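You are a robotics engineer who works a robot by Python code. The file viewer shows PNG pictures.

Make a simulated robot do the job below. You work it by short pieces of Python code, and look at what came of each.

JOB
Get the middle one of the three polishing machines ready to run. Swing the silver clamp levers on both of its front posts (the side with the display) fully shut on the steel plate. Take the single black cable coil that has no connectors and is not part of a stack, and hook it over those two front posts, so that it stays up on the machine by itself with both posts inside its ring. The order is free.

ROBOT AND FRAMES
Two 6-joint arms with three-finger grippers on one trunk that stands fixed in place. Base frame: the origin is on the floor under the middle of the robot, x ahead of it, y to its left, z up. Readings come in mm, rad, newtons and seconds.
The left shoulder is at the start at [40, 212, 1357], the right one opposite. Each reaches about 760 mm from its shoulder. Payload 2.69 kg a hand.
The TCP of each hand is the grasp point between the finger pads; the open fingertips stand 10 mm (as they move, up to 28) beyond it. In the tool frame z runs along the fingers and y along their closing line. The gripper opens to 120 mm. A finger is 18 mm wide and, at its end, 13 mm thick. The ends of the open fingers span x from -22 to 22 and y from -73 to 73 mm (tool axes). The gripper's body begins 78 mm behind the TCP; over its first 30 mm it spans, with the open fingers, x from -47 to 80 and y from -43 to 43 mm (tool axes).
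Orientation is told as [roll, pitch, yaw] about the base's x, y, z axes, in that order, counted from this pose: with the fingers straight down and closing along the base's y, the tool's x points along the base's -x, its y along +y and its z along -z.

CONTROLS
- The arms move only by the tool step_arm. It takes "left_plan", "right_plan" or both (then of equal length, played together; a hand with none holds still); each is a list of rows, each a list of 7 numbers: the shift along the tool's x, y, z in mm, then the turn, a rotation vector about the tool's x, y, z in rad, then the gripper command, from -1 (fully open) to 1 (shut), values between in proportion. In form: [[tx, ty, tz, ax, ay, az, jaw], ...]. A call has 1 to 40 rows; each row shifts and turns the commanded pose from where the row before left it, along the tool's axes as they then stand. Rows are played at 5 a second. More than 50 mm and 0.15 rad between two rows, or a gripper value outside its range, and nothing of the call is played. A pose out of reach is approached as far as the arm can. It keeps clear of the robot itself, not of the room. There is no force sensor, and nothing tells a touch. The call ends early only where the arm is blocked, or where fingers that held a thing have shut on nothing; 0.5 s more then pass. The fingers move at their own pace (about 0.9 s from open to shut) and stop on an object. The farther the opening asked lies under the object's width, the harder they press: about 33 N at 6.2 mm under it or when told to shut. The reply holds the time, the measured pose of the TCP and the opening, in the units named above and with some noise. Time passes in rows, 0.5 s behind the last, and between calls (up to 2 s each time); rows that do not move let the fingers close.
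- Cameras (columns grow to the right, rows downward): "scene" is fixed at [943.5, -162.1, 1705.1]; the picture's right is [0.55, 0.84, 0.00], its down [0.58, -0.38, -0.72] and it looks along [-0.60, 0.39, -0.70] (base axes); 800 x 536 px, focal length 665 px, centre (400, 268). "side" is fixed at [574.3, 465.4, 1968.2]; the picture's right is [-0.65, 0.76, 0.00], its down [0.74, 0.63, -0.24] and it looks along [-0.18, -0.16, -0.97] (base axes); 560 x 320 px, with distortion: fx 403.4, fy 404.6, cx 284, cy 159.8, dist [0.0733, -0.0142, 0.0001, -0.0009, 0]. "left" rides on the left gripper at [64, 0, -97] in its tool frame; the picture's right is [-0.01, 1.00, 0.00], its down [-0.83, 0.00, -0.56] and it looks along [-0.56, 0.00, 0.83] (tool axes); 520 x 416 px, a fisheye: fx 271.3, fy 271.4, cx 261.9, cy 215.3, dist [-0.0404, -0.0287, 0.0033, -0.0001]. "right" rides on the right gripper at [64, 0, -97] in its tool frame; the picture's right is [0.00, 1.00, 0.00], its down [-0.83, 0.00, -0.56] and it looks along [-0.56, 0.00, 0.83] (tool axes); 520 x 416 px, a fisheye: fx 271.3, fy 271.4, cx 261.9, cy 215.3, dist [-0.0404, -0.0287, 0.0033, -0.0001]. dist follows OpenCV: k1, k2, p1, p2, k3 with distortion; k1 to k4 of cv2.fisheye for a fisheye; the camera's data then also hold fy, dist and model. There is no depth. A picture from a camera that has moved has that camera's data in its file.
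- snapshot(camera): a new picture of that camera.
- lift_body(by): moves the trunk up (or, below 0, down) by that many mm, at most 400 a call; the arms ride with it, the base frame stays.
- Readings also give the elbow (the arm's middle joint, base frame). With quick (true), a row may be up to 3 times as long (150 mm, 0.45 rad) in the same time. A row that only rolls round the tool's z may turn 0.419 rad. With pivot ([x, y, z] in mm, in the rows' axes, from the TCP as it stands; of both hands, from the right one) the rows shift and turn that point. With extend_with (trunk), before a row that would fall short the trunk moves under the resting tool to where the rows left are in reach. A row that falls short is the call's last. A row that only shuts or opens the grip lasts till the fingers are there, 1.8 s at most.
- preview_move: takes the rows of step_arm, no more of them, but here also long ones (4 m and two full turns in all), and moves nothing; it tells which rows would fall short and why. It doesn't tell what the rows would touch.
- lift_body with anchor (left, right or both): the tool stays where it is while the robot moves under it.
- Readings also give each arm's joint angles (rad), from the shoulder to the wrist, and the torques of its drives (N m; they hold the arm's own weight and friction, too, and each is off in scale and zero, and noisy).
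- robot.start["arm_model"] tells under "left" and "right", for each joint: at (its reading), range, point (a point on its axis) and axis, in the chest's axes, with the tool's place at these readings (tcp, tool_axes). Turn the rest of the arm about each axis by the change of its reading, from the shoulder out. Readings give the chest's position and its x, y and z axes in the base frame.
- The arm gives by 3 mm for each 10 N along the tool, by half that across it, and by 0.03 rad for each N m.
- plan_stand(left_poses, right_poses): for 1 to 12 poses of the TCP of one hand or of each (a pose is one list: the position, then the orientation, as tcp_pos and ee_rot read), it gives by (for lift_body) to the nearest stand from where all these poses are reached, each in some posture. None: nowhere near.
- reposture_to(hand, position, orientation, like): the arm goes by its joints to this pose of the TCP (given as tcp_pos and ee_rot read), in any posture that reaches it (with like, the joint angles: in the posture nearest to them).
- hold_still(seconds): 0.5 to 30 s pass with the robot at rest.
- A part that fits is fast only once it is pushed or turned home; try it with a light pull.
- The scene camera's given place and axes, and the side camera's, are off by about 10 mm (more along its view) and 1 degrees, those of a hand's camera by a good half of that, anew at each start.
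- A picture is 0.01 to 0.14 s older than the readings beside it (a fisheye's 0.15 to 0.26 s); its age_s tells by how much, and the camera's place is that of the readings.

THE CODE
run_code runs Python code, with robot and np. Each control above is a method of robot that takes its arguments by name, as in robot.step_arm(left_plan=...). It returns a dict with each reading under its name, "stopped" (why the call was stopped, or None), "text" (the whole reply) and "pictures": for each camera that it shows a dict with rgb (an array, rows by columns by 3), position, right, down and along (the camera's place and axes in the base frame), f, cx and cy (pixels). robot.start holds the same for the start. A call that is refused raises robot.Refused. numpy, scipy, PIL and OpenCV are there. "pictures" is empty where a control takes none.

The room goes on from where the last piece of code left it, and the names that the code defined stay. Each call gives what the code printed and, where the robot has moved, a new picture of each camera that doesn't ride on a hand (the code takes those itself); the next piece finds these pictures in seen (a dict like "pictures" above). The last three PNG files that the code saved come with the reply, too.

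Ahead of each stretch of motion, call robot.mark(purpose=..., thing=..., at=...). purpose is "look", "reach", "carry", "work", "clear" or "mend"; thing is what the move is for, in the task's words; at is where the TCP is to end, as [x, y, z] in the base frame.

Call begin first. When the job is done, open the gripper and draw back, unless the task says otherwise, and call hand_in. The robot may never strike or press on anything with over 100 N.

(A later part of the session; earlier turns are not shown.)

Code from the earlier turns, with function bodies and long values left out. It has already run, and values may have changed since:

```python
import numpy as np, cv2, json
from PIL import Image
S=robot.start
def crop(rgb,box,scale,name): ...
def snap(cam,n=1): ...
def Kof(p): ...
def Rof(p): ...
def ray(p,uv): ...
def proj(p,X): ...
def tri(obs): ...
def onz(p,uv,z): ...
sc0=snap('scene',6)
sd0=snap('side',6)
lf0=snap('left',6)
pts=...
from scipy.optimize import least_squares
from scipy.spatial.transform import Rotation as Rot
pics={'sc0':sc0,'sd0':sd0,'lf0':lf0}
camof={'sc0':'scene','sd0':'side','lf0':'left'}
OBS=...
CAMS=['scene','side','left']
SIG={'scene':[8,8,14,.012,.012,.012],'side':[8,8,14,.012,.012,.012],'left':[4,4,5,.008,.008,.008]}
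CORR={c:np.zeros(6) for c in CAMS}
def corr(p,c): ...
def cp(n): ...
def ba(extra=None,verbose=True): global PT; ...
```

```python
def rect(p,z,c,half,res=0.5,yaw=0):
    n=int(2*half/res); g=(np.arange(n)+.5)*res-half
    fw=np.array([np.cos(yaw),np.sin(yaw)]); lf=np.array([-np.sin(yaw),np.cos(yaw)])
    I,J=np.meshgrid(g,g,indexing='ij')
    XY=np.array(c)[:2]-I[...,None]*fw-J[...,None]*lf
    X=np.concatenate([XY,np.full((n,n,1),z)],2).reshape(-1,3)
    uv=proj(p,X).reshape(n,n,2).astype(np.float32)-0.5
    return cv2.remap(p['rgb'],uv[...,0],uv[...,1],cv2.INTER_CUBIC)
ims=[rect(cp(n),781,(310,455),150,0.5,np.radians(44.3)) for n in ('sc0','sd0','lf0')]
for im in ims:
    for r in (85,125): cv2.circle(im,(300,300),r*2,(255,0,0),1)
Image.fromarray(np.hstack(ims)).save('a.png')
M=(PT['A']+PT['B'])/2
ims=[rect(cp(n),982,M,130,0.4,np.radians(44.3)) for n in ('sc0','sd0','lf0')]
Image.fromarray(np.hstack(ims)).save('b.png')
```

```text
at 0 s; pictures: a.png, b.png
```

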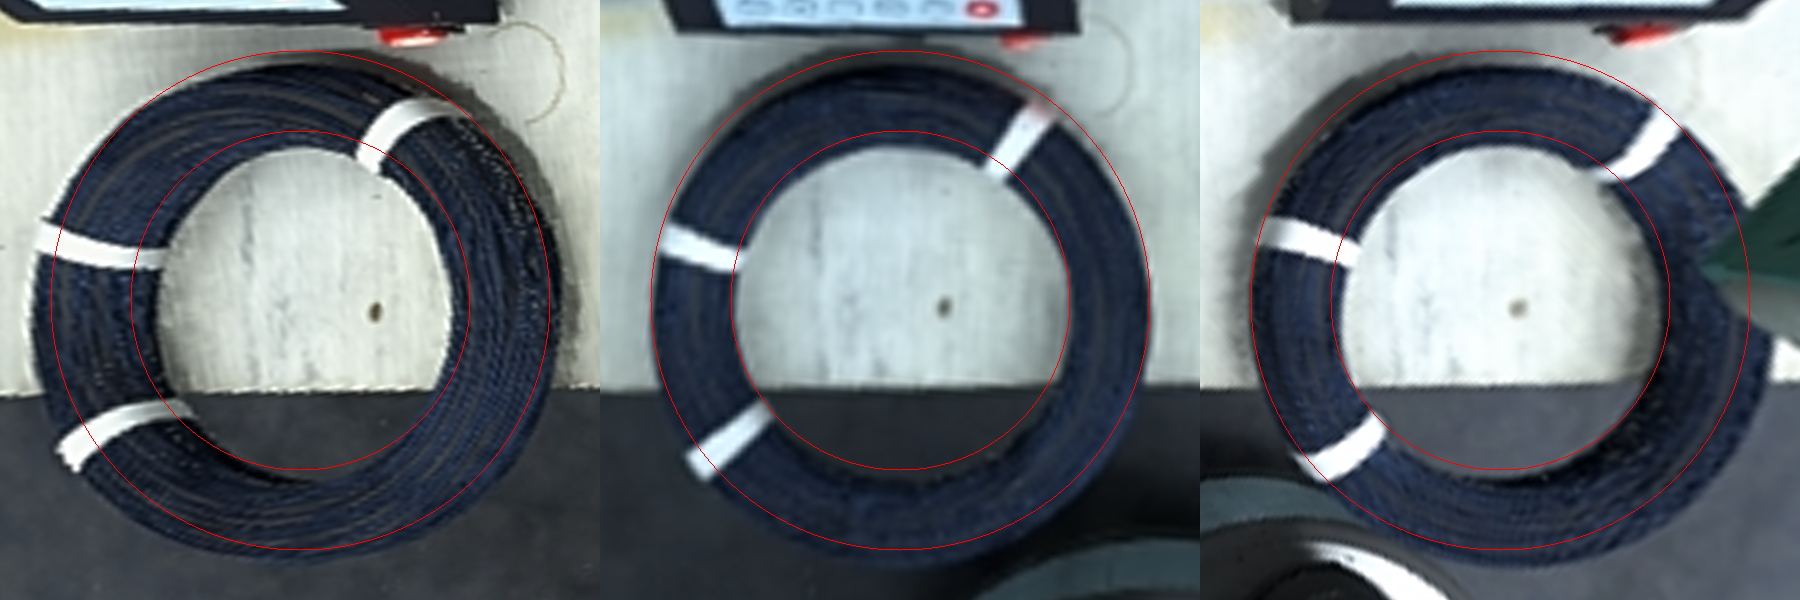

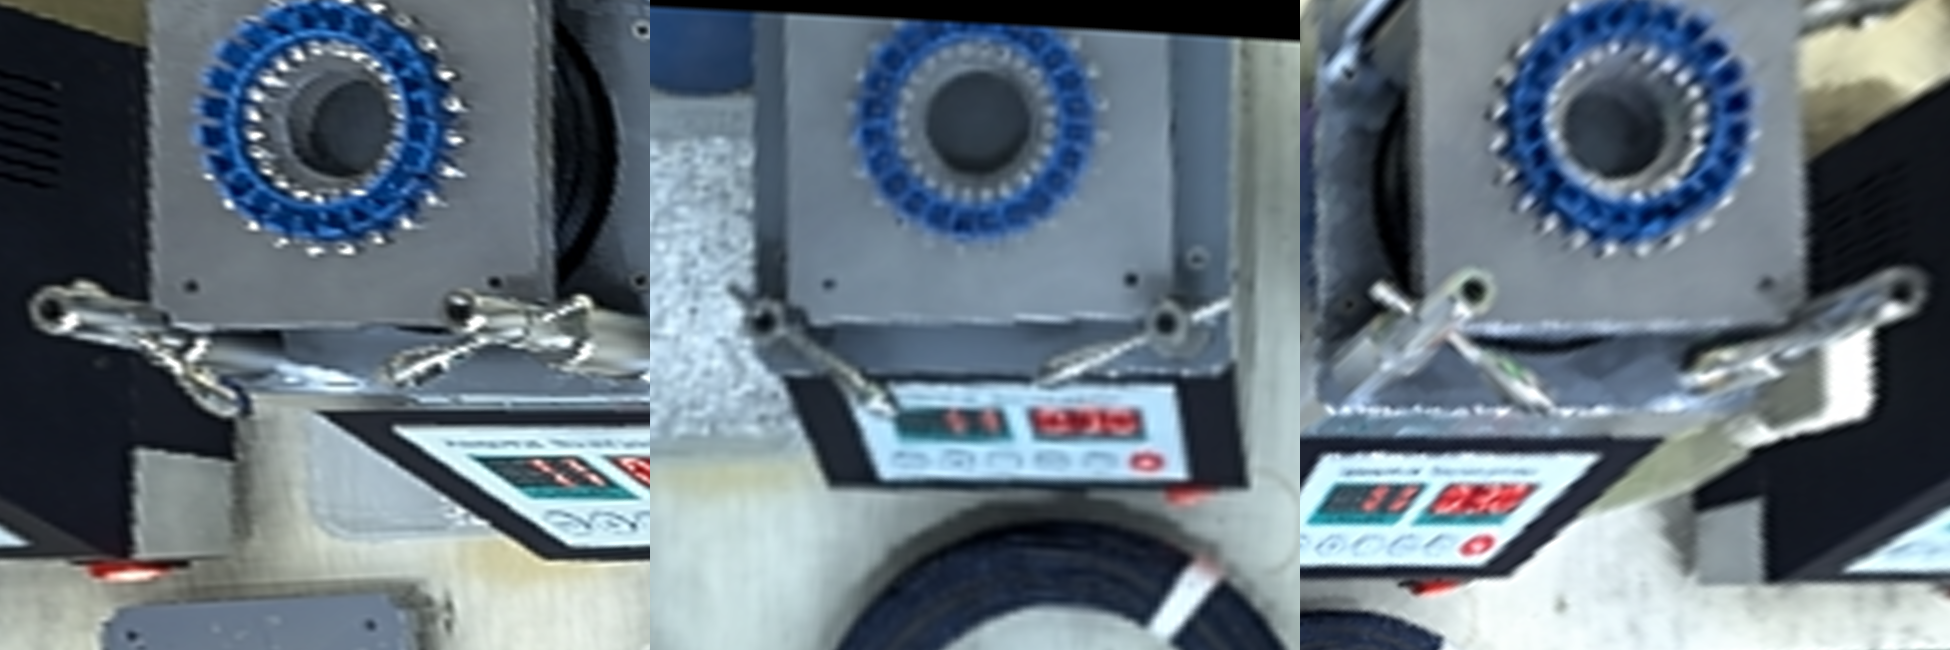

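```python
from scipy.ndimage import map_coordinates, gaussian_filter
yawM=np.radians(44.3); v=np.array([np.cos(yawM),np.sin(yawM),0]); u=np.array([-np.sin(yawM),np.cos(yawM),0]); ez=np.array([0,0,1.])
c0=np.array([310,455,781.])-7*v
E=[]
for n in ('sc0','sd0','lf0'):
    p=cp(n); g=gaussian_filter(p['rgb'][...,:2].mean(2),0.5)
    for a in np.radians(np.arange(-105,106,5)):
        d=np.cos(a)*v+np.sin(a)*u
        for lo,hi,sg in((62,95,-1),(115,145,1)):
            rr=np.arange(lo,hi,0.25); uv=proj(p,c0+rr[:,None]*d)
            val=map_coordinates(g,[uv[:,1]-.5,uv[:,0]-.5],order=3); gr=np.gradient(val)*sg
            i=gr.argmax()
            if gr[i]>5: E.append((n,uv[i],sg,a))
RY=[ray(cp(n),uv) for n,uv,_,_ in E]
th=np.linspace(0,2*np.pi,721)
def ft(x):
    C=x[:3]+np.outer(np.cos(th)*x[3],v)+np.outer(np.sin(th)*x[4],u)
    s=np.array([1,1,x[5]/x[6]]); out=[]
    for o,d in RY:
        d2=d*s; d2/=np.linalg.norm(d2)
        out.append(np.linalg.norm(np.cross((C-o)*s,d2),axis=1).min()-x[5])
    return np.array(out)
s=least_squares(ft,np.r_[c0,104,104,20,20],loss='cauchy',f_scale=1)
print(len(E),s.x,np.median(abs(s.fun)))
crop(lf0['rgb'],(60,270,260,416),6,'a.png')
rt0=snap('right',4); crop(rt0['rgb'],(180,130,520,400),4,'b.png')
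crop(sc0['rgb'],(405,240,560,365),9,'c.png')
```

```text
195 [305.7 448.8 781.7 104.5 104.4  20.3  24.3] 0.5312425909266878
at 0 s; pictures: a.png, b.png, c.png
```

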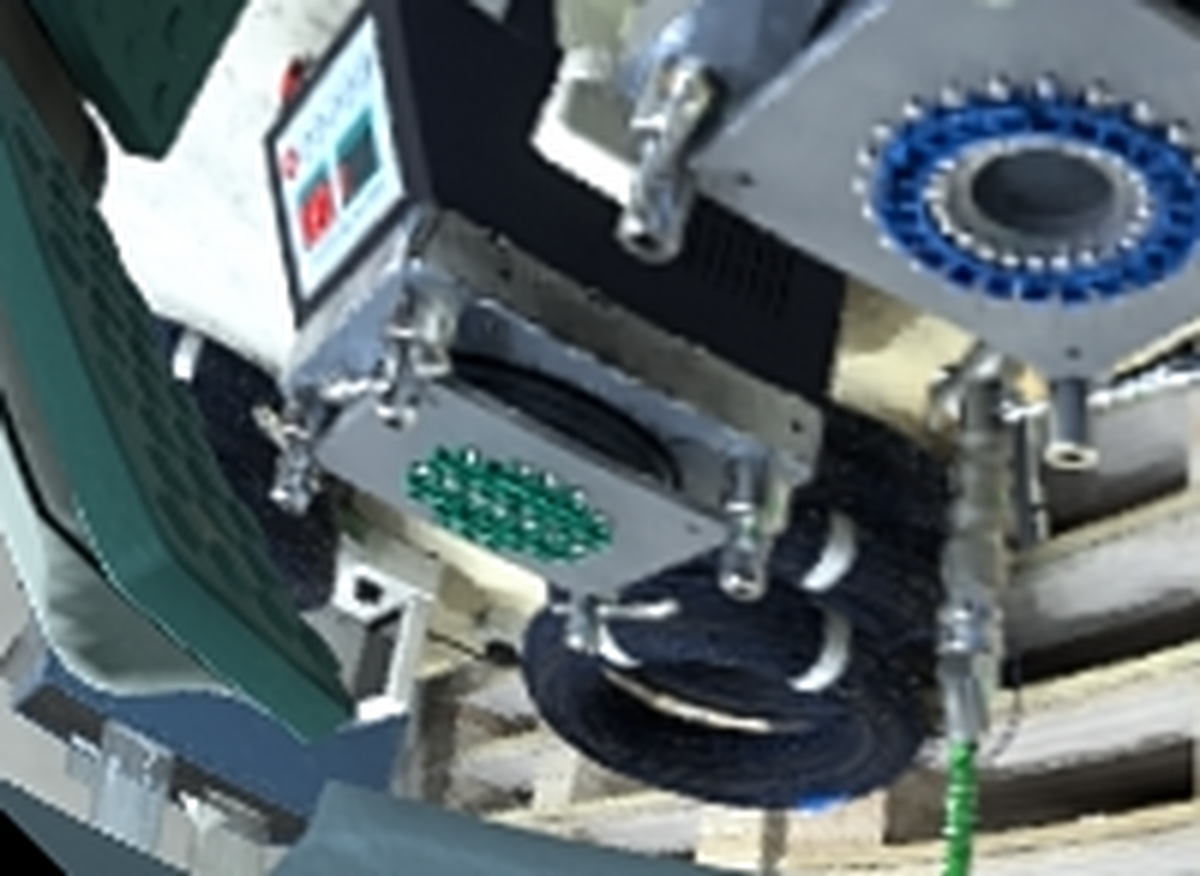

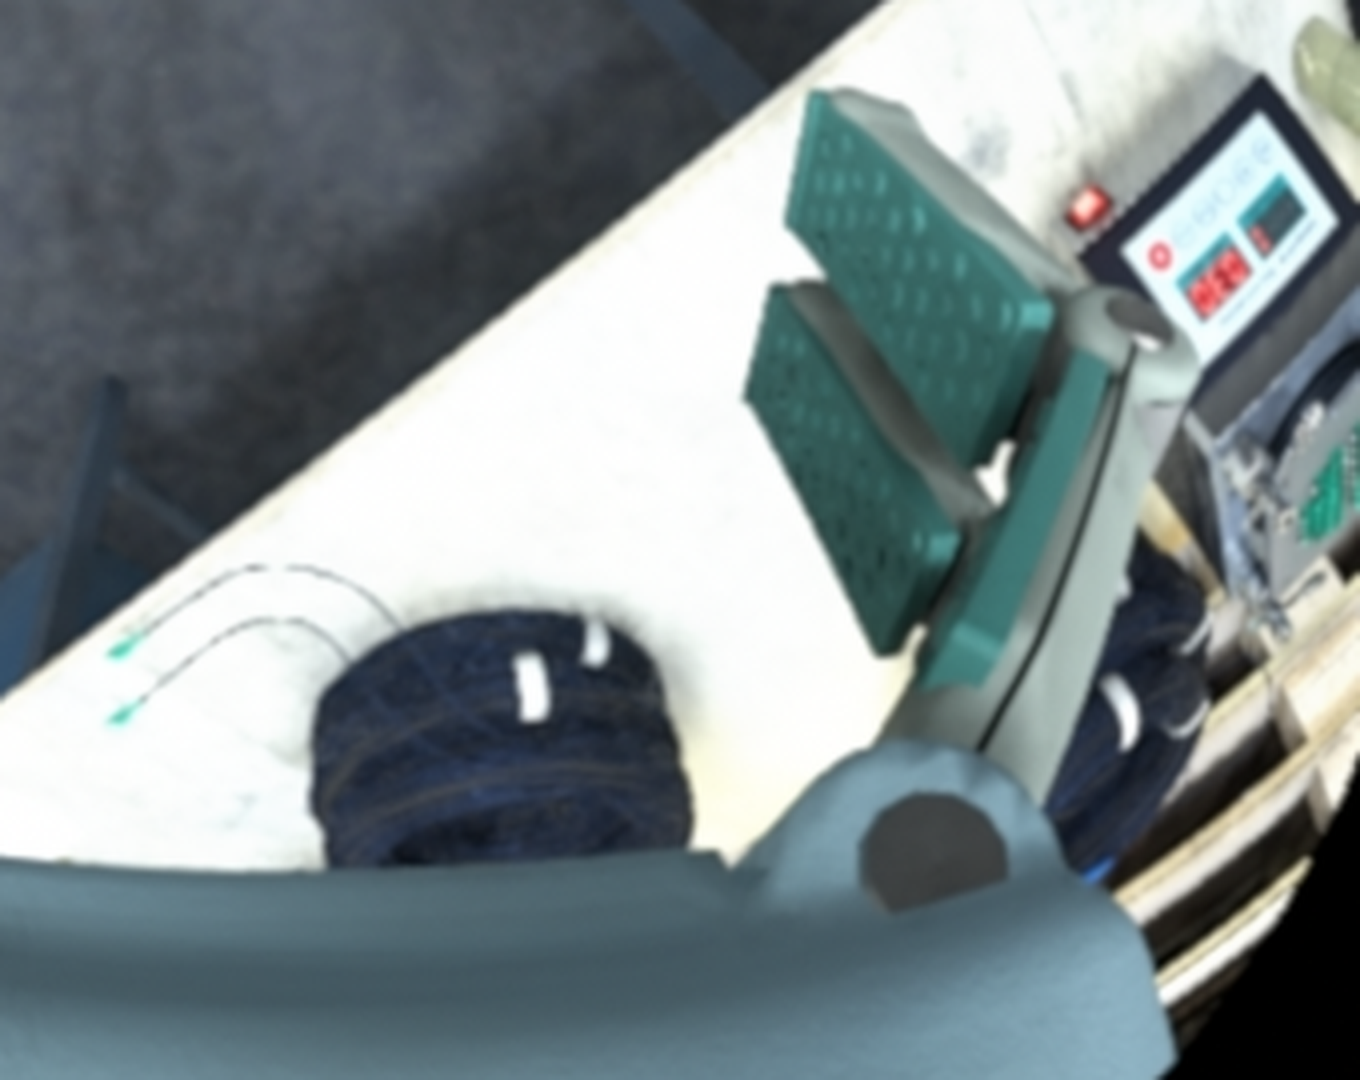

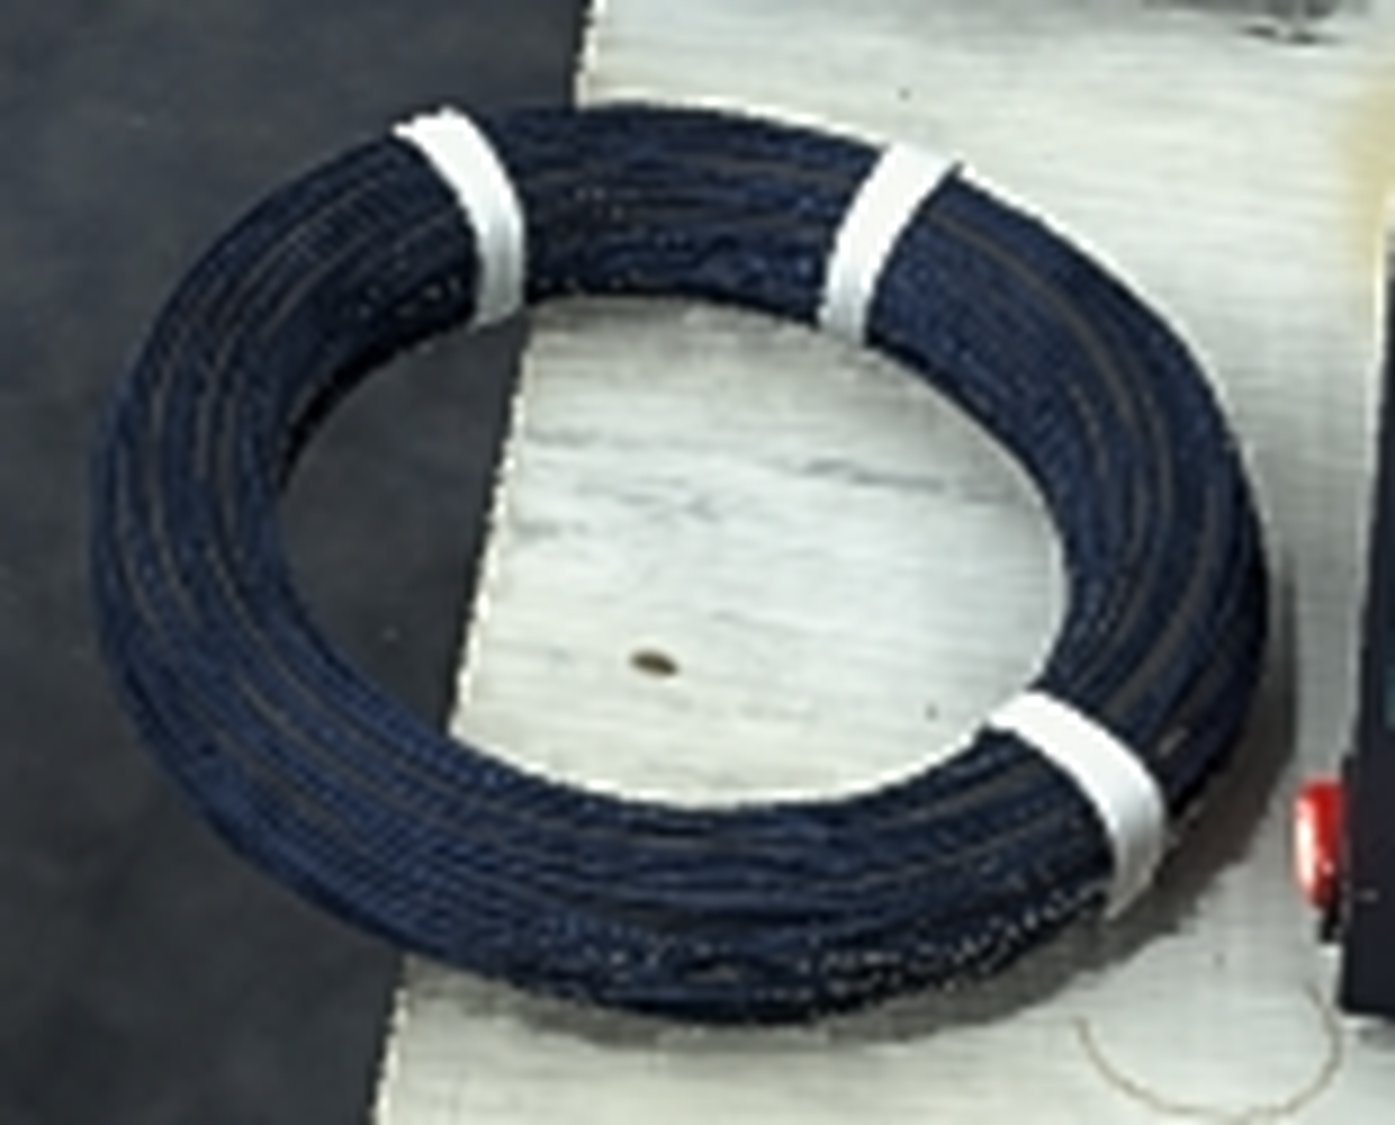

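```python
from scipy.spatial.transform import Slerp
from scipy.interpolate import CubicSpline, PchipInterpolator
R0=np.diag([-1.,1,-1])
def Rz(d): return Rot.from_euler('z',d,degrees=True).as_matrix()
def ori(yaw,tilt=0,roll=0): return Rot.from_euler('xyz',[roll,-tilt,yaw],degrees=True).as_matrix()@R0
def Rread(e): return Rot.from_euler('xyz',e).as_matrix()@R0
CMD=[np.array([206.6,712.0,1171.5]),ori(0)]; JAW=[-1.]
def rows_of(poses,start=None):
    p,R=start or CMD; rows=[]
    for q,Q,j in poses:
        rows.append([*map(float,R.T@(q-p)),*map(float,Rot.from_matrix(R.T@Q).as_rotvec()),float(j)]); p,R=q,Q
    return rows
AM=S['arm_model']['left']
def fk(q,chest=np.array([0,0,1356.6]),jac=False):
    R=np.eye(3);t=np.zeros(3);ax=[];pt=[]
    for i in range(7):
        a=np.array(AM['axis'][i]);p=np.array(AM['point'][i]); ax.append(R@a);pt.append(R@p+t+chest)
        if not a.any(): continue
        Ri=Rot.from_rotvec(a/np.linalg.norm(a)*(q[i]-AM['at'][i])).as_matrix()
        t=t+R@(p-Ri@p);R=R@Ri
    P_=R@np.array(AM['tcp'])+t+chest; Q=R@np.array(AM['tool_axes']).T
    if jac: return np.array([np.r_[np.cross(a,(P_-p)/1000),a] for a,p in zip(ax,pt)]).T
    return P_,Q,pt
def ik(p,R,q0,chest=np.array([0,0,1356.6])):
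    idx=[0,1,3,4,5,6]
    def f(x):
        q=np.zeros(7);q[idx]=x;P_,Q,_=fk(q,chest); return np.r_[P_-p,200*Rot.from_matrix(R.T@Q).as_rotvec()]
    s=least_squares(f,np.array(q0)[idx]);q=np.zeros(7);q[idx]=s.x;return q,np.linalg.norm(s.fun)
def mp(a,b,z): return np.array([M[0],M[1],0])+a*v+b*u+z*ez
W=[(mp(-50,30,1080),ori(44,25),1),(mp(-10,30,1005),ori(44,25),1),(mp(-50,70,995),ori(44,25),1),(mp(-60,105,995),ori(44,25),1),(mp(-50,30,1040),ori(44,25),1),(mp(-5,-30,1005),ori(44,25),1),(mp(-60,-105,995),ori(44,25),1),
(np.array([231,376,900.]),ori(44),-.3),(np.array([231,376,785.]),ori(44),-.3),(np.array([220,366,1060.]),ori(44),1),(mp(-104,0,1060),ori(44),1),(mp(-104,0,1000),ori(44),1)]
print(robot.preview_move(left_plan=rows_of(W))['text'])
q=np.array(S['left_joint angles']);pp,RR=CMD
for p,R,_ in W:
    sl=Slerp([0,1],Rot.from_matrix([RR,R]))
    for t in np.linspace(.2,1,5): q,e=ik(pp+(p-pp)*t,sl(t).as_matrix(),q)
    pp,RR=p,R; print(p,q.round(2).tolist(),round(e,1),fk(q)[2][3])
```

```text
left hand would fall short: row 1, 2, 10, 11 (row 1: the arm can't take that pose from this posture; short by 207.0 mm and 0.75 rad; another posture of the arm reaches the last pose; with extend_with the robot looks for a place from which the rows are in reach)
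[ 398.5  591.3 1080. ] [0.26, 1.13, 0.0, 1.45, 0.84, -1.43, 0.65] 0.0 [  99.3  476.3 1242.2]
[ 427.1  619.2 1005. ] [0.48, 0.88, 0.0, 1.01, 0.61, -1.25, 0.36] 0.0 [ 149.6  438.1 1204. ]
[370.5 619.9 995. ] [0.09, 1.07, 0.0, 1.27, 0.84, -1.14, 0.56] 0.0 [  80.3  469.5 1220.5]
[338.9 638.  995. ] [-0.12, 1.22, 0.0, 1.29, 1.02, -0.99, 0.6] 0.0 [  55.2  486.7 1252.9]
[ 398.5  591.3 1040. ] [0.23, 1.05, 0.0, 1.39, 0.77, -1.35, 0.62] 0.0 [  99.3  466.3 1221.6]
[ 472.6  579.7 1005. ] [0.63, 0.73, 0.0, 0.95, 0.42, -1.29, 0.38] 0.0 [ 190.6  407.4 1196.7]
[485.6 487.7 995. ] [0.52, 0.57, 0.0, 1.26, 0.26, -1.47, 0.58] 0.0 [ 187.1  369.9 1156.9]
[231. 376. 900.] [-0.34, 0.8, 0.0, 1.96, 0.75, -1.51, 1.04] 0.0 [  -2.3  422.5 1155.7]
[231. 376. 785.] [-0.22, 0.5, 0.0, 1.48, 0.51, -1.27, 0.72] 0.0 [  11.   352.  1099.5]
[ 220.  366. 1060.] [-0.39, 1.57, 0.0, 2.38, 1.29, -1.36, 1.61] 15.4 [  65.5  504.8 1346.6]
[ 380.8  532.1 1060. ] [-1.04, 2.24, 0.0, 1.18, 2.58, -0.83, 0.35] 0.0 [ 211.8  440.7 1425.1]
[ 380.8  532.1 1000. ] [-1.3, 2.31, 0.0, 1.06, 2.83, -0.72, 0.19] 0.0 [ 237.3  428.5 1383.3]
at 0 s; pictures: scene, side
```

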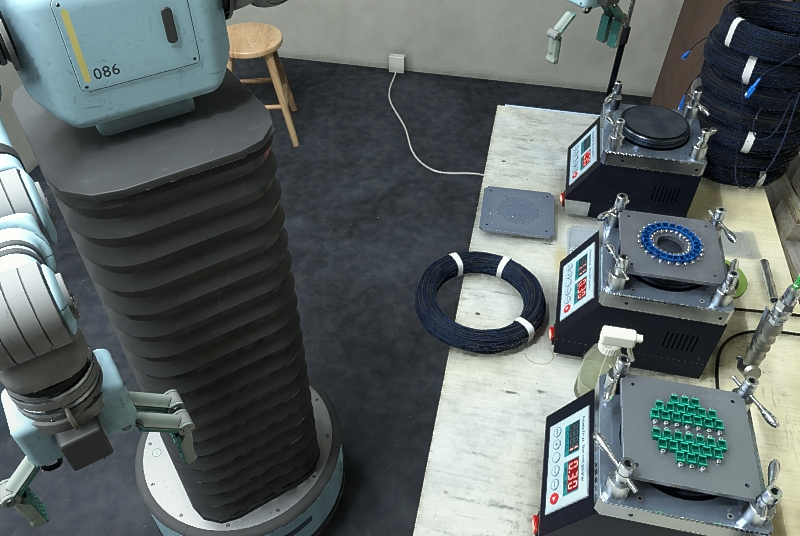

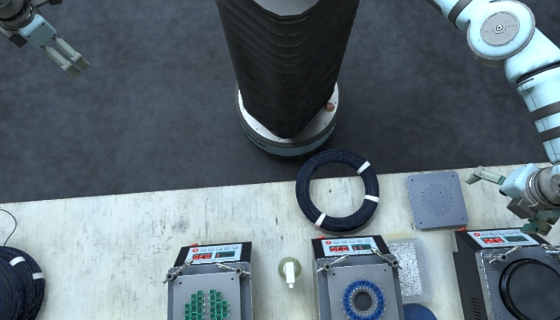

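```python
p1=mp(-25,35,1075);R1=ori(44.3,25)
q1,e=ik(p1,R1,[0.26,1.13,0,1.45,.84,-1.43,.65]);print(q1.round(3).tolist(),e)
qs=np.array(S['left_joint angles'])
for t in np.linspace(0,1,9):
    P_,Q,pt=fk(qs+(q1-qs)*t);print(P_,Q[:,2].round(2).tolist(),pt[3])
def toM(X): d=np.array(X)-np.array([M[0],M[1],0]); return np.array([d@v,d@u,d[2]])
print('deck screw',toM(tri([(cp('sc0'),(633.3,289.8)),(cp('sd0'),(323.2,278.5))])[0]))
print('spray nozzle',toM(tri([(cp('sc0'),(642.5,336.5)),(cp('sd0'),(291.2,287.7))])[0]))
print('spray head corner',toM(tri([(cp('sc0'),(604.5,325)),(cp('sd0'),(293.2,261.8))])[0]))
print('red',toM(PT['red']),'g1',toM(PT['g1']))
print('third machine post',toM(tri([(cp('sc0'),(622.5,119.5)),(cp('sd0'),(503.8,258))])[0]))
```

```text
[0.411, 1.038, 0.0, 1.274, 0.743, -1.436, 0.498] 4.543828052966366e-12
[ 206.4  711.6 1171.8] [0.0, 0.0, -1.0] [  96.7  497.4 1399.4]
[ 190.9  705.3 1138.4] [-0.04, -0.02, -1.0] [  80.4  502.3 1380.7]
[ 188.4  696.1 1106.2] [-0.06, -0.03, -1.0] [  69.3  504.6 1358.9]
[ 199.   685.2 1077.4] [-0.07, -0.01, -1.0] [  64.   504.3 1335. ]
[ 222.7  673.2 1054.5] [-0.05, 0.02, -1.0] [  64.8  501.4 1310.4]
[ 258.3  660.2 1040.1] [-0.0, 0.07, -1.0] [  71.6  495.8 1286.5]
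[ 304.   646.  1037.1] [0.07, 0.14, -0.99] [  84.3  487.7 1264.6]
[ 356.9  630.2 1048.1] [0.18, 0.22, -0.96] [ 102.3  477.2 1245.9]
[ 412.9  612.3 1075. ] [0.3, 0.3, -0.91] [ 124.6  464.2 1231.5]
deck screw [ 27.8 -85.5 943.5]
spray nozzle [  44.7 -164.6  923.6]
spray head corner [ -14.7 -155.9  926.4]
red [-60.6 -54.3 844.2] g1 [  -5.6 -284.  1003.1]
third machine post [   2.6  322.5 1009.7]
at 0 s; pictures: none, as the robot has not moved
```

```python
robot.mark(purpose="reach",thing="silver clamp lever on the left front post of the middle polishing machine",at=[float(x) for x in p1])
r=robot.reposture_to(hand="left",position=[float(x) for x in p1],orientation=[0.0,float(np.radians(-25)),float(yawM)],like=[float(x) for x in q1])
print(r['text'])
CMD[:]=[p1,R1]
robot.hold_still(seconds=0.5) if False else None
lf1=snap('left',6); sc1=snap('scene',4); sd1=snap('side',4)
crop(lf1['rgb'],(0,0,520,416),3,'a.png')
print(lf1['position'])
```

```text
time_s: 1.9
left_tcp_pos: [413.5, 611.8, 1073.7]
left_ee_rot: [-0.002, -0.44, 0.78]
left_finger_gap: 119.9
left_joint angles: [0.405, 1.04, 0.0, 1.283, 0.742, -1.435, 0.51]
left_joint torques: [9.02, 12.66, 0.45, 2.56, -0.26, 0.53, -0.06]
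left_elbow: [124.4, 462.5, 1229.7]
right_tcp_pos: [552.9, -211.7, 1136.7]
right_ee_rot: [0.0, 0.001, 0.0]
right_finger_gap: 119.9
right_joint angles: [1.216, 0.0, 0.0, 0.792, 0.0, -2.011, 0.0]
right_joint torques: [16.02, 1.02, -0.31, 4.38, 0.04, 0.04, 0.14]
right_elbow: [325.5, -213.3, 1280.1]
trunk travel left (down, up): [-483.0, 14.0]
chest position: [-0.7, 0.9, 1356.6]
chest axes: [[1.0, -0.0001, 0.0002], [0.0001, 1.0, -0.0004], [-0.0002, 0.0004, 1.0]]
[ 342.6  544.1 1134.6]
at 2 s; pictures: scene, side, a.png
```

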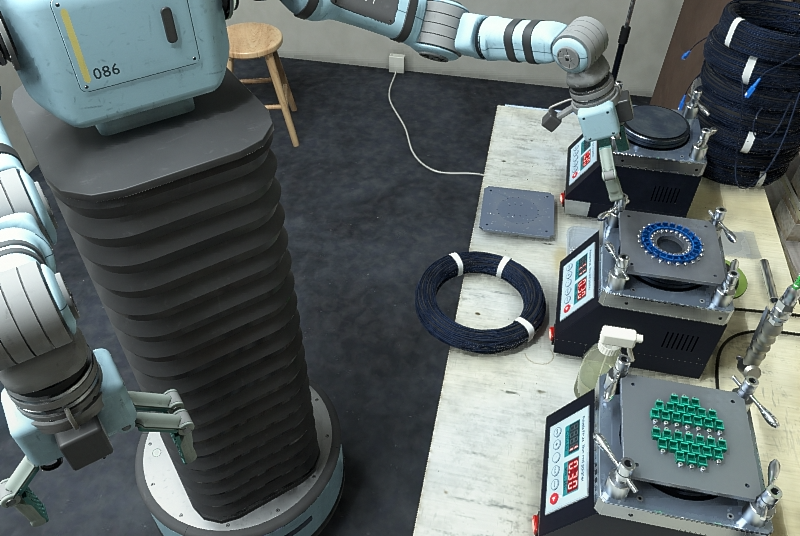

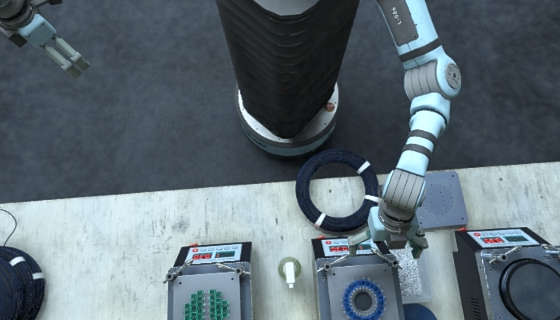

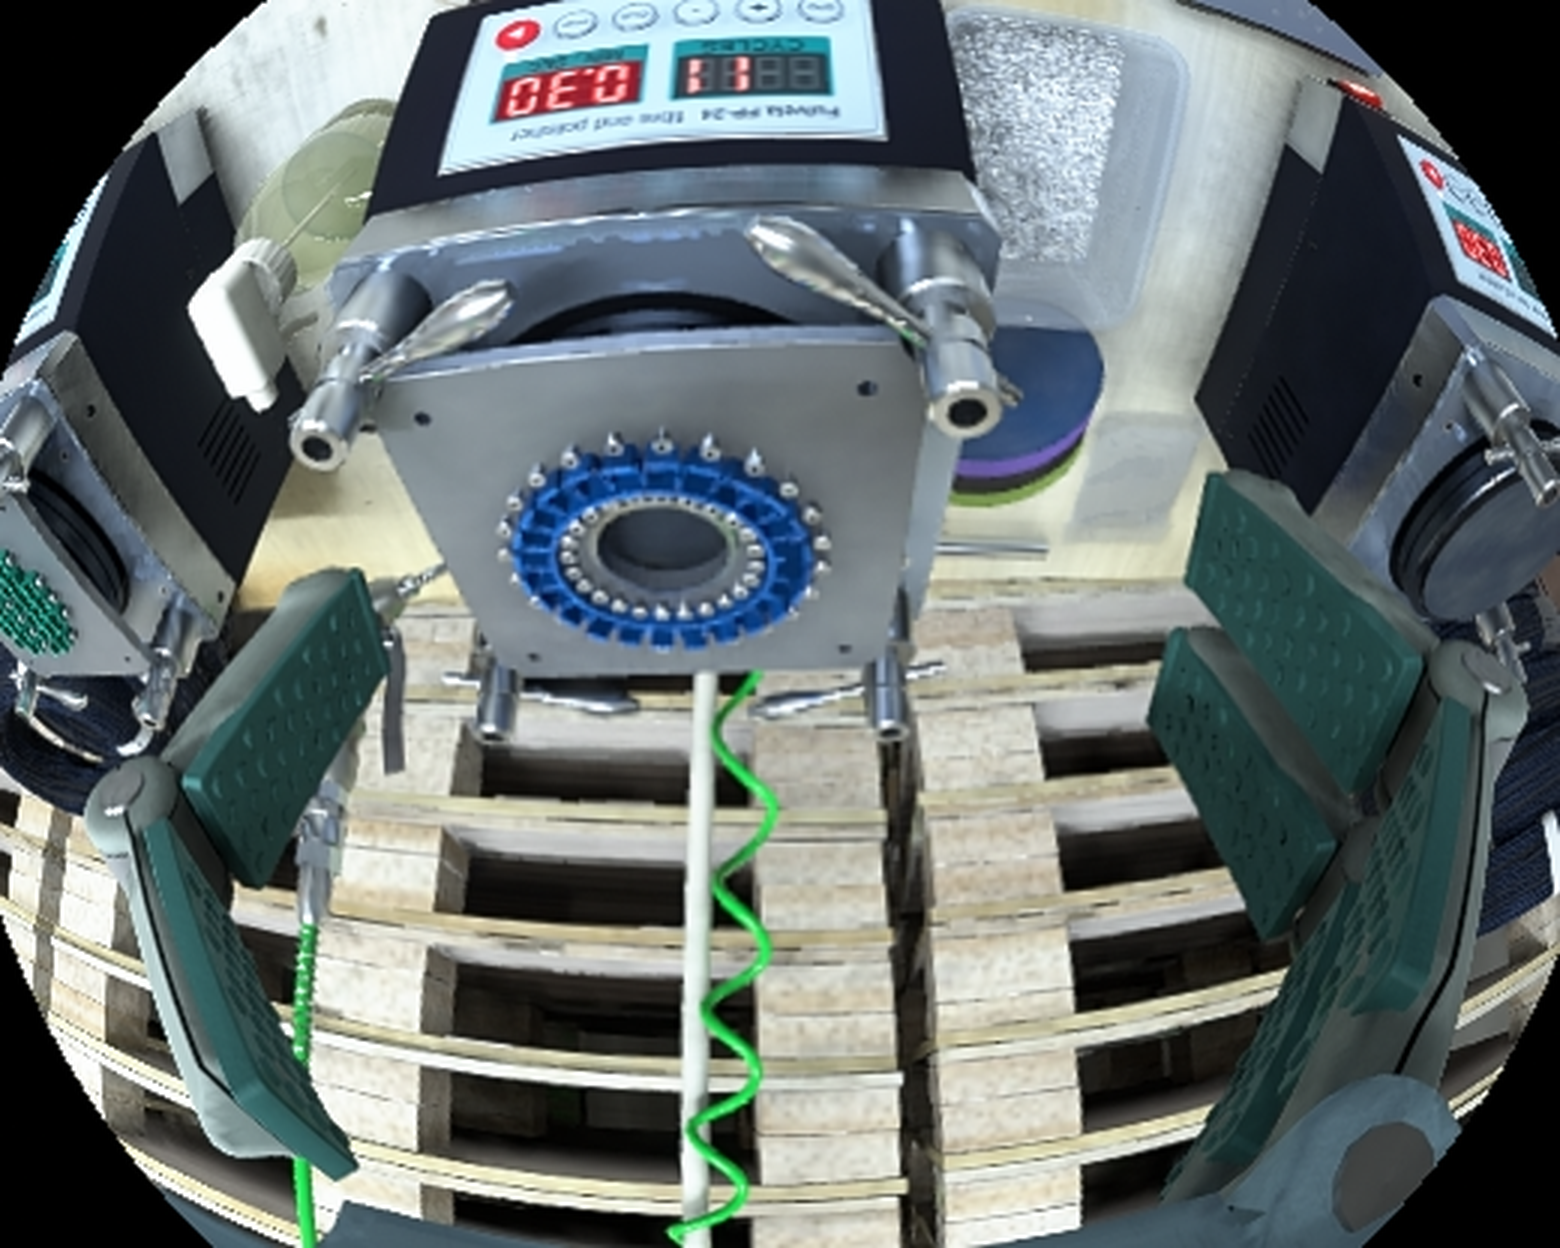

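```python
crop(lf1['rgb'],(235,55,350,155),12,'a.png')
crop(lf1['rgb'],(85,70,185,165),12,'b.png')
crop(lf1['rgb'],(135,195,325,260),8,'c.png')
for i in range(4):
    p=snap('left');print(p['position'],p['along'].round(4).tolist())
```

```text
[ 342.6  544.1 1134.6] [0.6155, 0.5964, -0.5152]
[ 342.6  544.1 1134.6] [0.6155, 0.5964, -0.5152]
[ 342.6  544.1 1134.6] [0.6155, 0.5964, -0.5152]
[ 342.6  544.1 1134.6] [0.6155, 0.5964, -0.5152]
at 2 s; pictures: a.png, b.png, c.png
```

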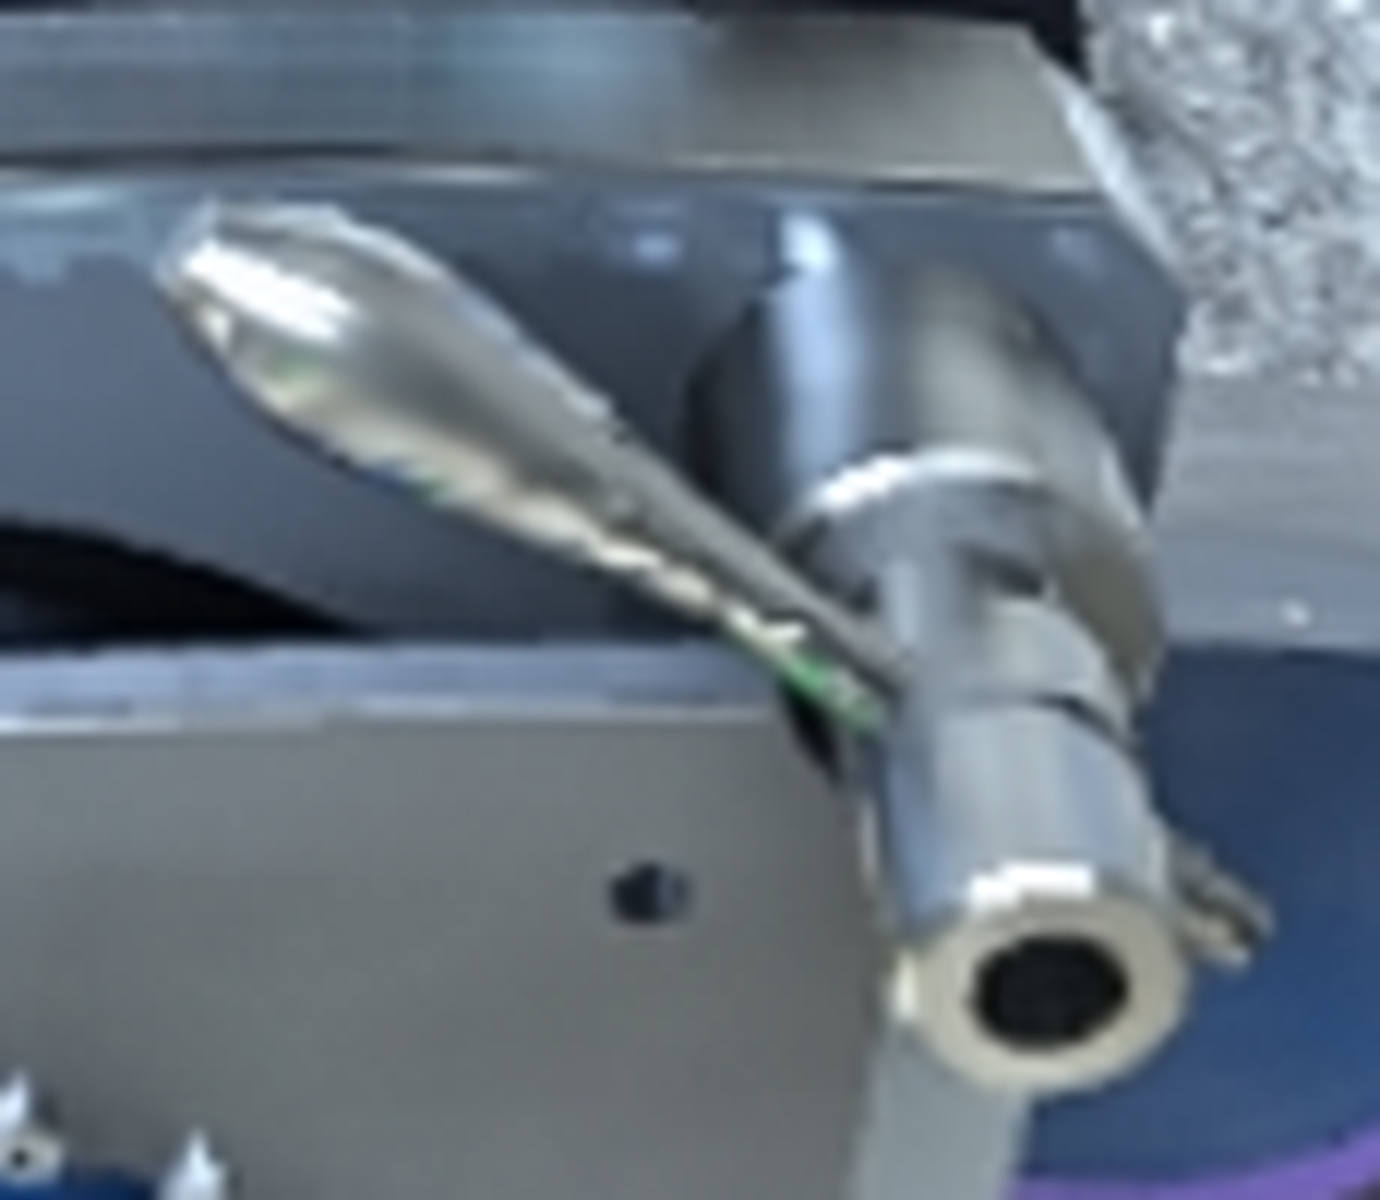

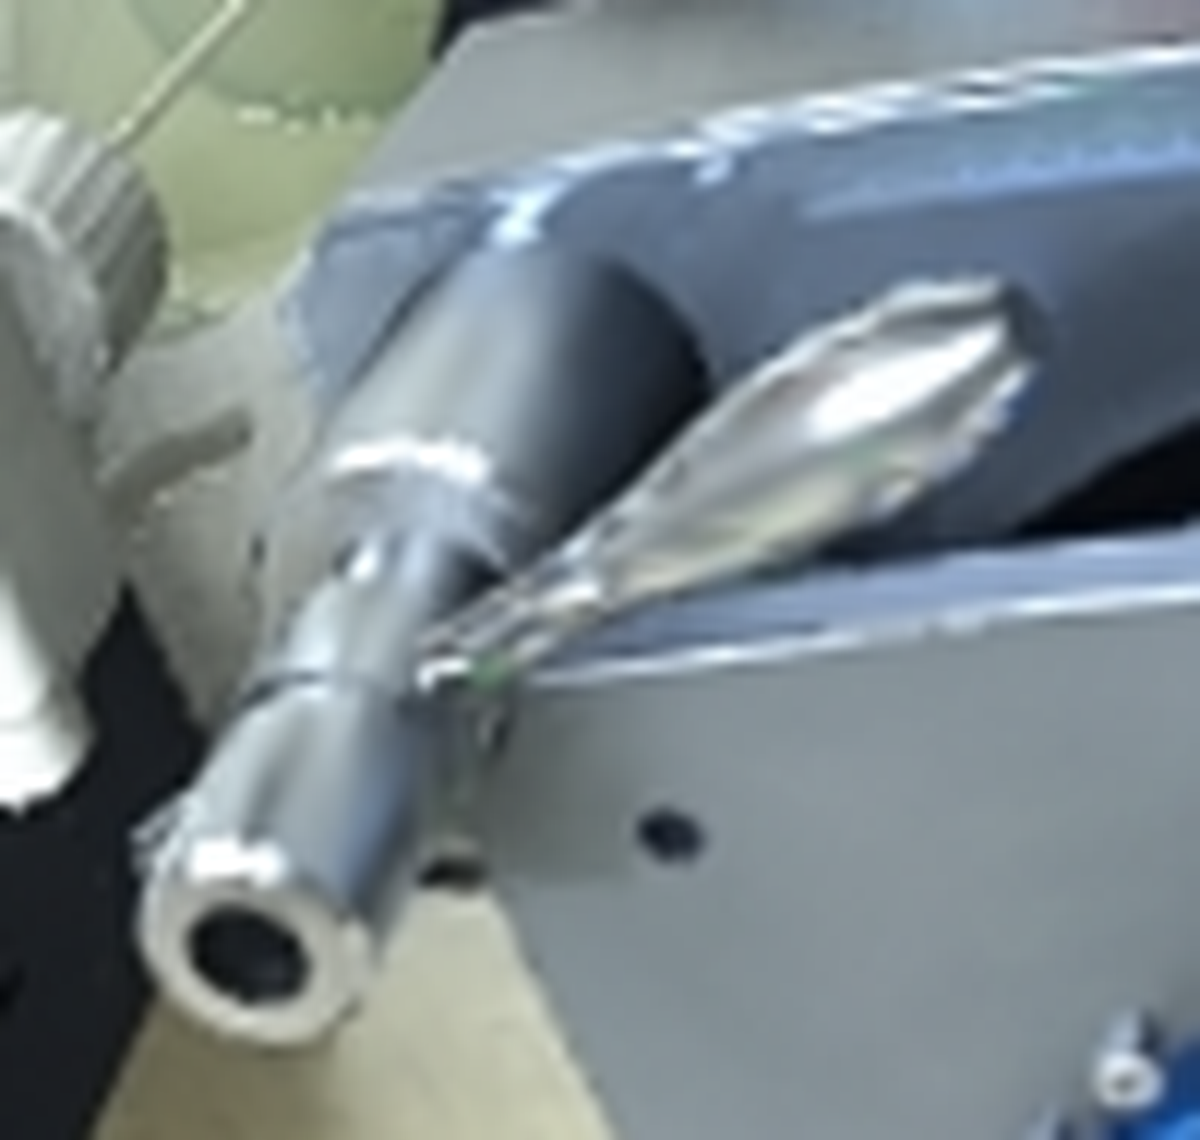

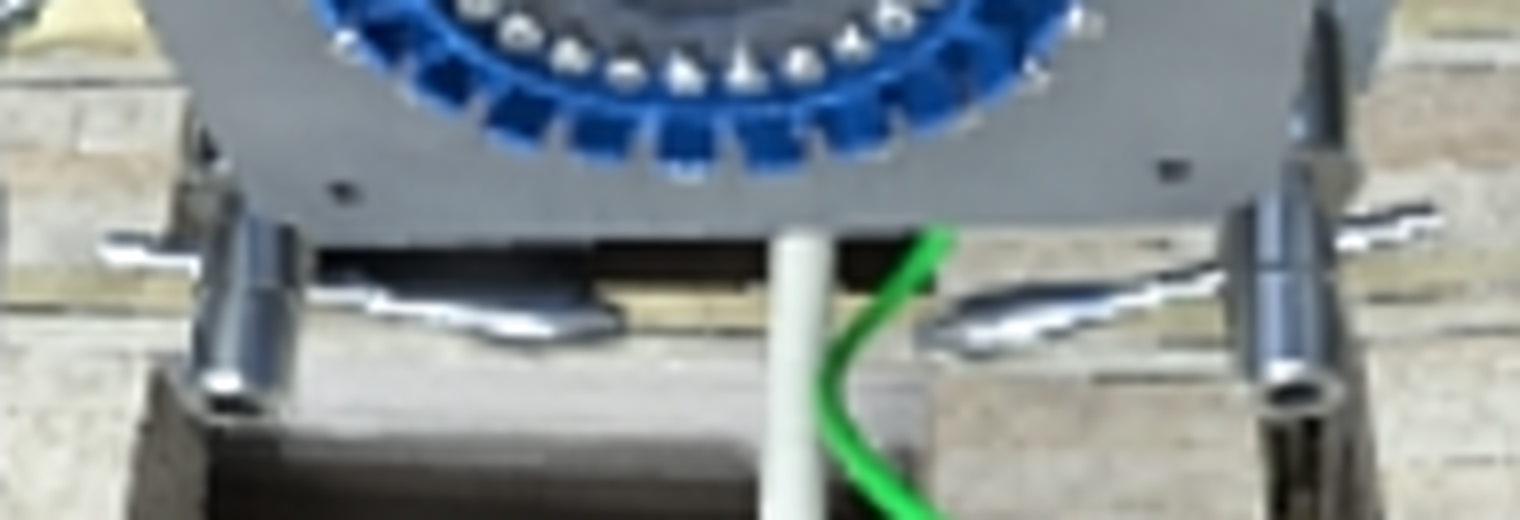

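```python
pics['lf1']=lf1;camof['lf1']='left'
for k,uv in {'B':(322.5,137.5),'hB':(289.2,129.4),'tipB':(250.6,74.75),'tailB':(339.6,133.3),'A':(105.7,149.3),'hA':(140.8,139.6),'tipA':(170.4,96.5),'hD':(177.9,218.75),'hC':(281.5,216),'D':(164.6,245.25),'C':(296.5,244.1),'red':(172.3,11.7)}.items(): OBS[k]['lf1']=uv
def extra(X,Q):
    return np.array([X['A'][2]-X['B'][2],X['A'][2]-X['C'][2],X['A'][2]-X['D'][2],X['hA'][2]-X['hB'][2],X['hA'][2]-X['hC'][2],X['hA'][2]-X['hD'][2],X['g1'][2]-X['B'][2],X['g2'][2]-X['B'][2]])/0.4
ba(extra)
r1=r
Tp=np.array(r1['left_tcp_pos']);TR=Rread(r1['left_ee_rot'])
print('cam in tool',TR.T@(lf1['position']-Tp))
for uv,y in [((360,570),-60),((388,668),-60),((1210,474),60),((1186,578),60),((1172,632),60),((1148,722),60),((192,785),-60),((258,884),-60),((1420,665),60),((1376,800),60)]:
    o,d=ray(cp('lf1'),np.array(uv)/3);o=TR.T@(o-Tp);d=TR.T@d;print(o+d*(y-o[1])/d[1])
```

```text
scene [ 0.5  1.4 -5.9] [-0.21, 0.47, -0.12]
side [ 2.5 -5.2 -5.2] [-0.0, 0.06, 0.35]
left [0.1 1.7 7.7] [0.57, 0.29, 1.08]
A [514.1 549.6 998.1] [2.1 3.  5. ] {'sc0': 0.1, 'sd0': 0.2, 'lf0': 0.7, 'lf1': 0.2}
B [404.7 663.4 998.1] [1.7 2.7 5. ] {'sc0': 0.1, 'sd0': 0.1, 'lf0': 0.4, 'lf1': 0.2}
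tipA [460.1 573.3 974.8] [2.3 3.  5.4] {'sc0': 0.2, 'sd0': 0.2, 'lf1': 0.1}
tipB [411.3 604.2 977.7] [2.1 2.9 5.5] {'sc0': 0.5, 'sd0': 0.4, 'lf0': 1.3, 'lf1': 0.6}
tailA [537.8 540.1 974.7] [3.  4.1 6.4] {'sc0': 0.2, 'sd0': 0.3}
tailB [401.9 689.3 974.7] [1.9 2.9 5.4] {'sc0': 0.7, 'sd0': 0.6, 'lf0': 0.7, 'lf1': 0.5}
hA [515.9 574.4 971.2] [2.1 3.  5.1] {'sc0': 0.2, 'sd0': 0.1, 'lf0': 0.4, 'lf1': 0.2}
hB [429.6 660.9 971.1] [1.7 2.7 5.1] {'sc0': 0.2, 'sd0': 0.1, 'lf1': 0.1}
C [522.4 775.6 998.1] [1.5 2.8 5. ] {'sc0': 0.2, 'lf0': 0.1, 'lf1': 0.2}
D [632.1 662.6 998.1] [2.3 3.1 5. ] {'sc0': 0.0, 'lf0': 0.5, 'lf1': 0.3}
hC [520.9 750.8 971.1] [1.6 2.9 5.1] {'sc0': 0.2, 'lf0': 0.2, 'lf1': 0.2}
hD [607.  664.3 971.3] [2.2 3.  5.1] {'sc0': 0.3, 'lf0': 0.3, 'lf1': 0.3}
red [454.3 525.9 836.9] [2.5 3.3 6. ] {'sc0': 0.2, 'sd0': 0.2, 'lf0': 0.4, 'lf1': 0.7}
p1 [139.1 606.2 769.1] [3.6 3.3 6.9] {'sd0': 0.1, 'sc0': 0.0, 'lf0': 0.1}
p2 [ 49.7 690.2 769.2] [4.2 3.2 7.3] {'sd0': 0.1, 'sc0': 0.1, 'lf0': 0.0}
p3 [137.8 783.3 768.9] [3.4 3.1 7.3] {'sd0': 0.1, 'sc0': 0.1, 'lf0': 0.0}
p4 [226.4 699.8 768.9] [2.9 3.  6.9] {'sd0': 0.2, 'sc0': 0.1, 'lf0': 0.1}
knot [321.7 438.2 753.3] [3.2 3.9 6.7] {'sd0': 0.1, 'sc0': 0.1, 'lf0': 0.0}
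g1 [653.5 397.3 998.1] [3.2 3.9 5. ] {'sc0': 0.3, 'sd0': 1.2}
g2 [765.8 285.1 998.1] [4.1 4.6 5. ] {'sc0': 0.1, 'sd0': 0.2}
g3 [679.7 397.4 971. ] [3.3 4.  5.4] {'sc0': 0.1, 'sd0': 0.3}
g4 [766.  310.1 971.6] [4.1 4.6 5.5] {'sc0': 0.1, 'sd0': 0.3}
cam in tool [ 62.7   1.5 -96.9]
[ 10.1 -60.    3. ]
[ -6.9 -60.    2.6]
[22.1 60.   2.2]
[ 5.4 60.   3. ]
[-4.1 60.   3.3]
[-21.3  60.    3. ]
[ 11.2 -60.  -44.9]
[ -5.3 -60.  -43.7]
[ 23.8  60.  -46.4]
[  8.9  60.  -48.6]
at 2 s; pictures: none, as the robot has not moved
```

```python
def overlay(p,X,box,scale,name,col=(255,0,0)):
    x0,y0,x1,y1=box
    im=np.array(Image.fromarray(p['rgb'][y0:y1,x0:x1]).resize((int((x1-x0)*scale),int((y1-y0)*scale)),Image.LANCZOS))
    for a,b in proj(p,X): cv2.circle(im,(int((a-x0)*scale),int((b-y0)*scale)),3,col,-1)
    if name: Image.fromarray(im).save(name)
    return im
pics['sc1']=sc1;camof['sc1']='scene';pics['sd1']=sd1;camof['sd1']='side'
tips=np.array([[x,y,z] for z in (3,10) for x,y in [(9,-60),(-9,-60),(22,60),(4,60),(-4,60),(-22,60)]],float)
XL0=np.array(S['left_tcp_pos'])+tips@R0.T; XR0=np.array(S['right_tcp_pos'])+tips@R0.T; XL1=Tp+tips@TR.T
a=overlay(cp('sc0'),XL0,(535,0,635,75),8,None); b=overlay(cp('sc1'),XL1,(565,140,665,215),8,None)
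c=overlay(cp('sd0'),XL0,(460,160,560,235),8,None); d=overlay(cp('sd1'),XL1,(340,195,440,270),8,None)
Image.fromarray(np.vstack([np.hstack([a,b]),np.hstack([c,d])])).save('a.png')
overlay(cp('sc0'),XR0,(0,370,220,536),7,'b.png');
```

```text
at 2 s; pictures: a.png, b.png
```

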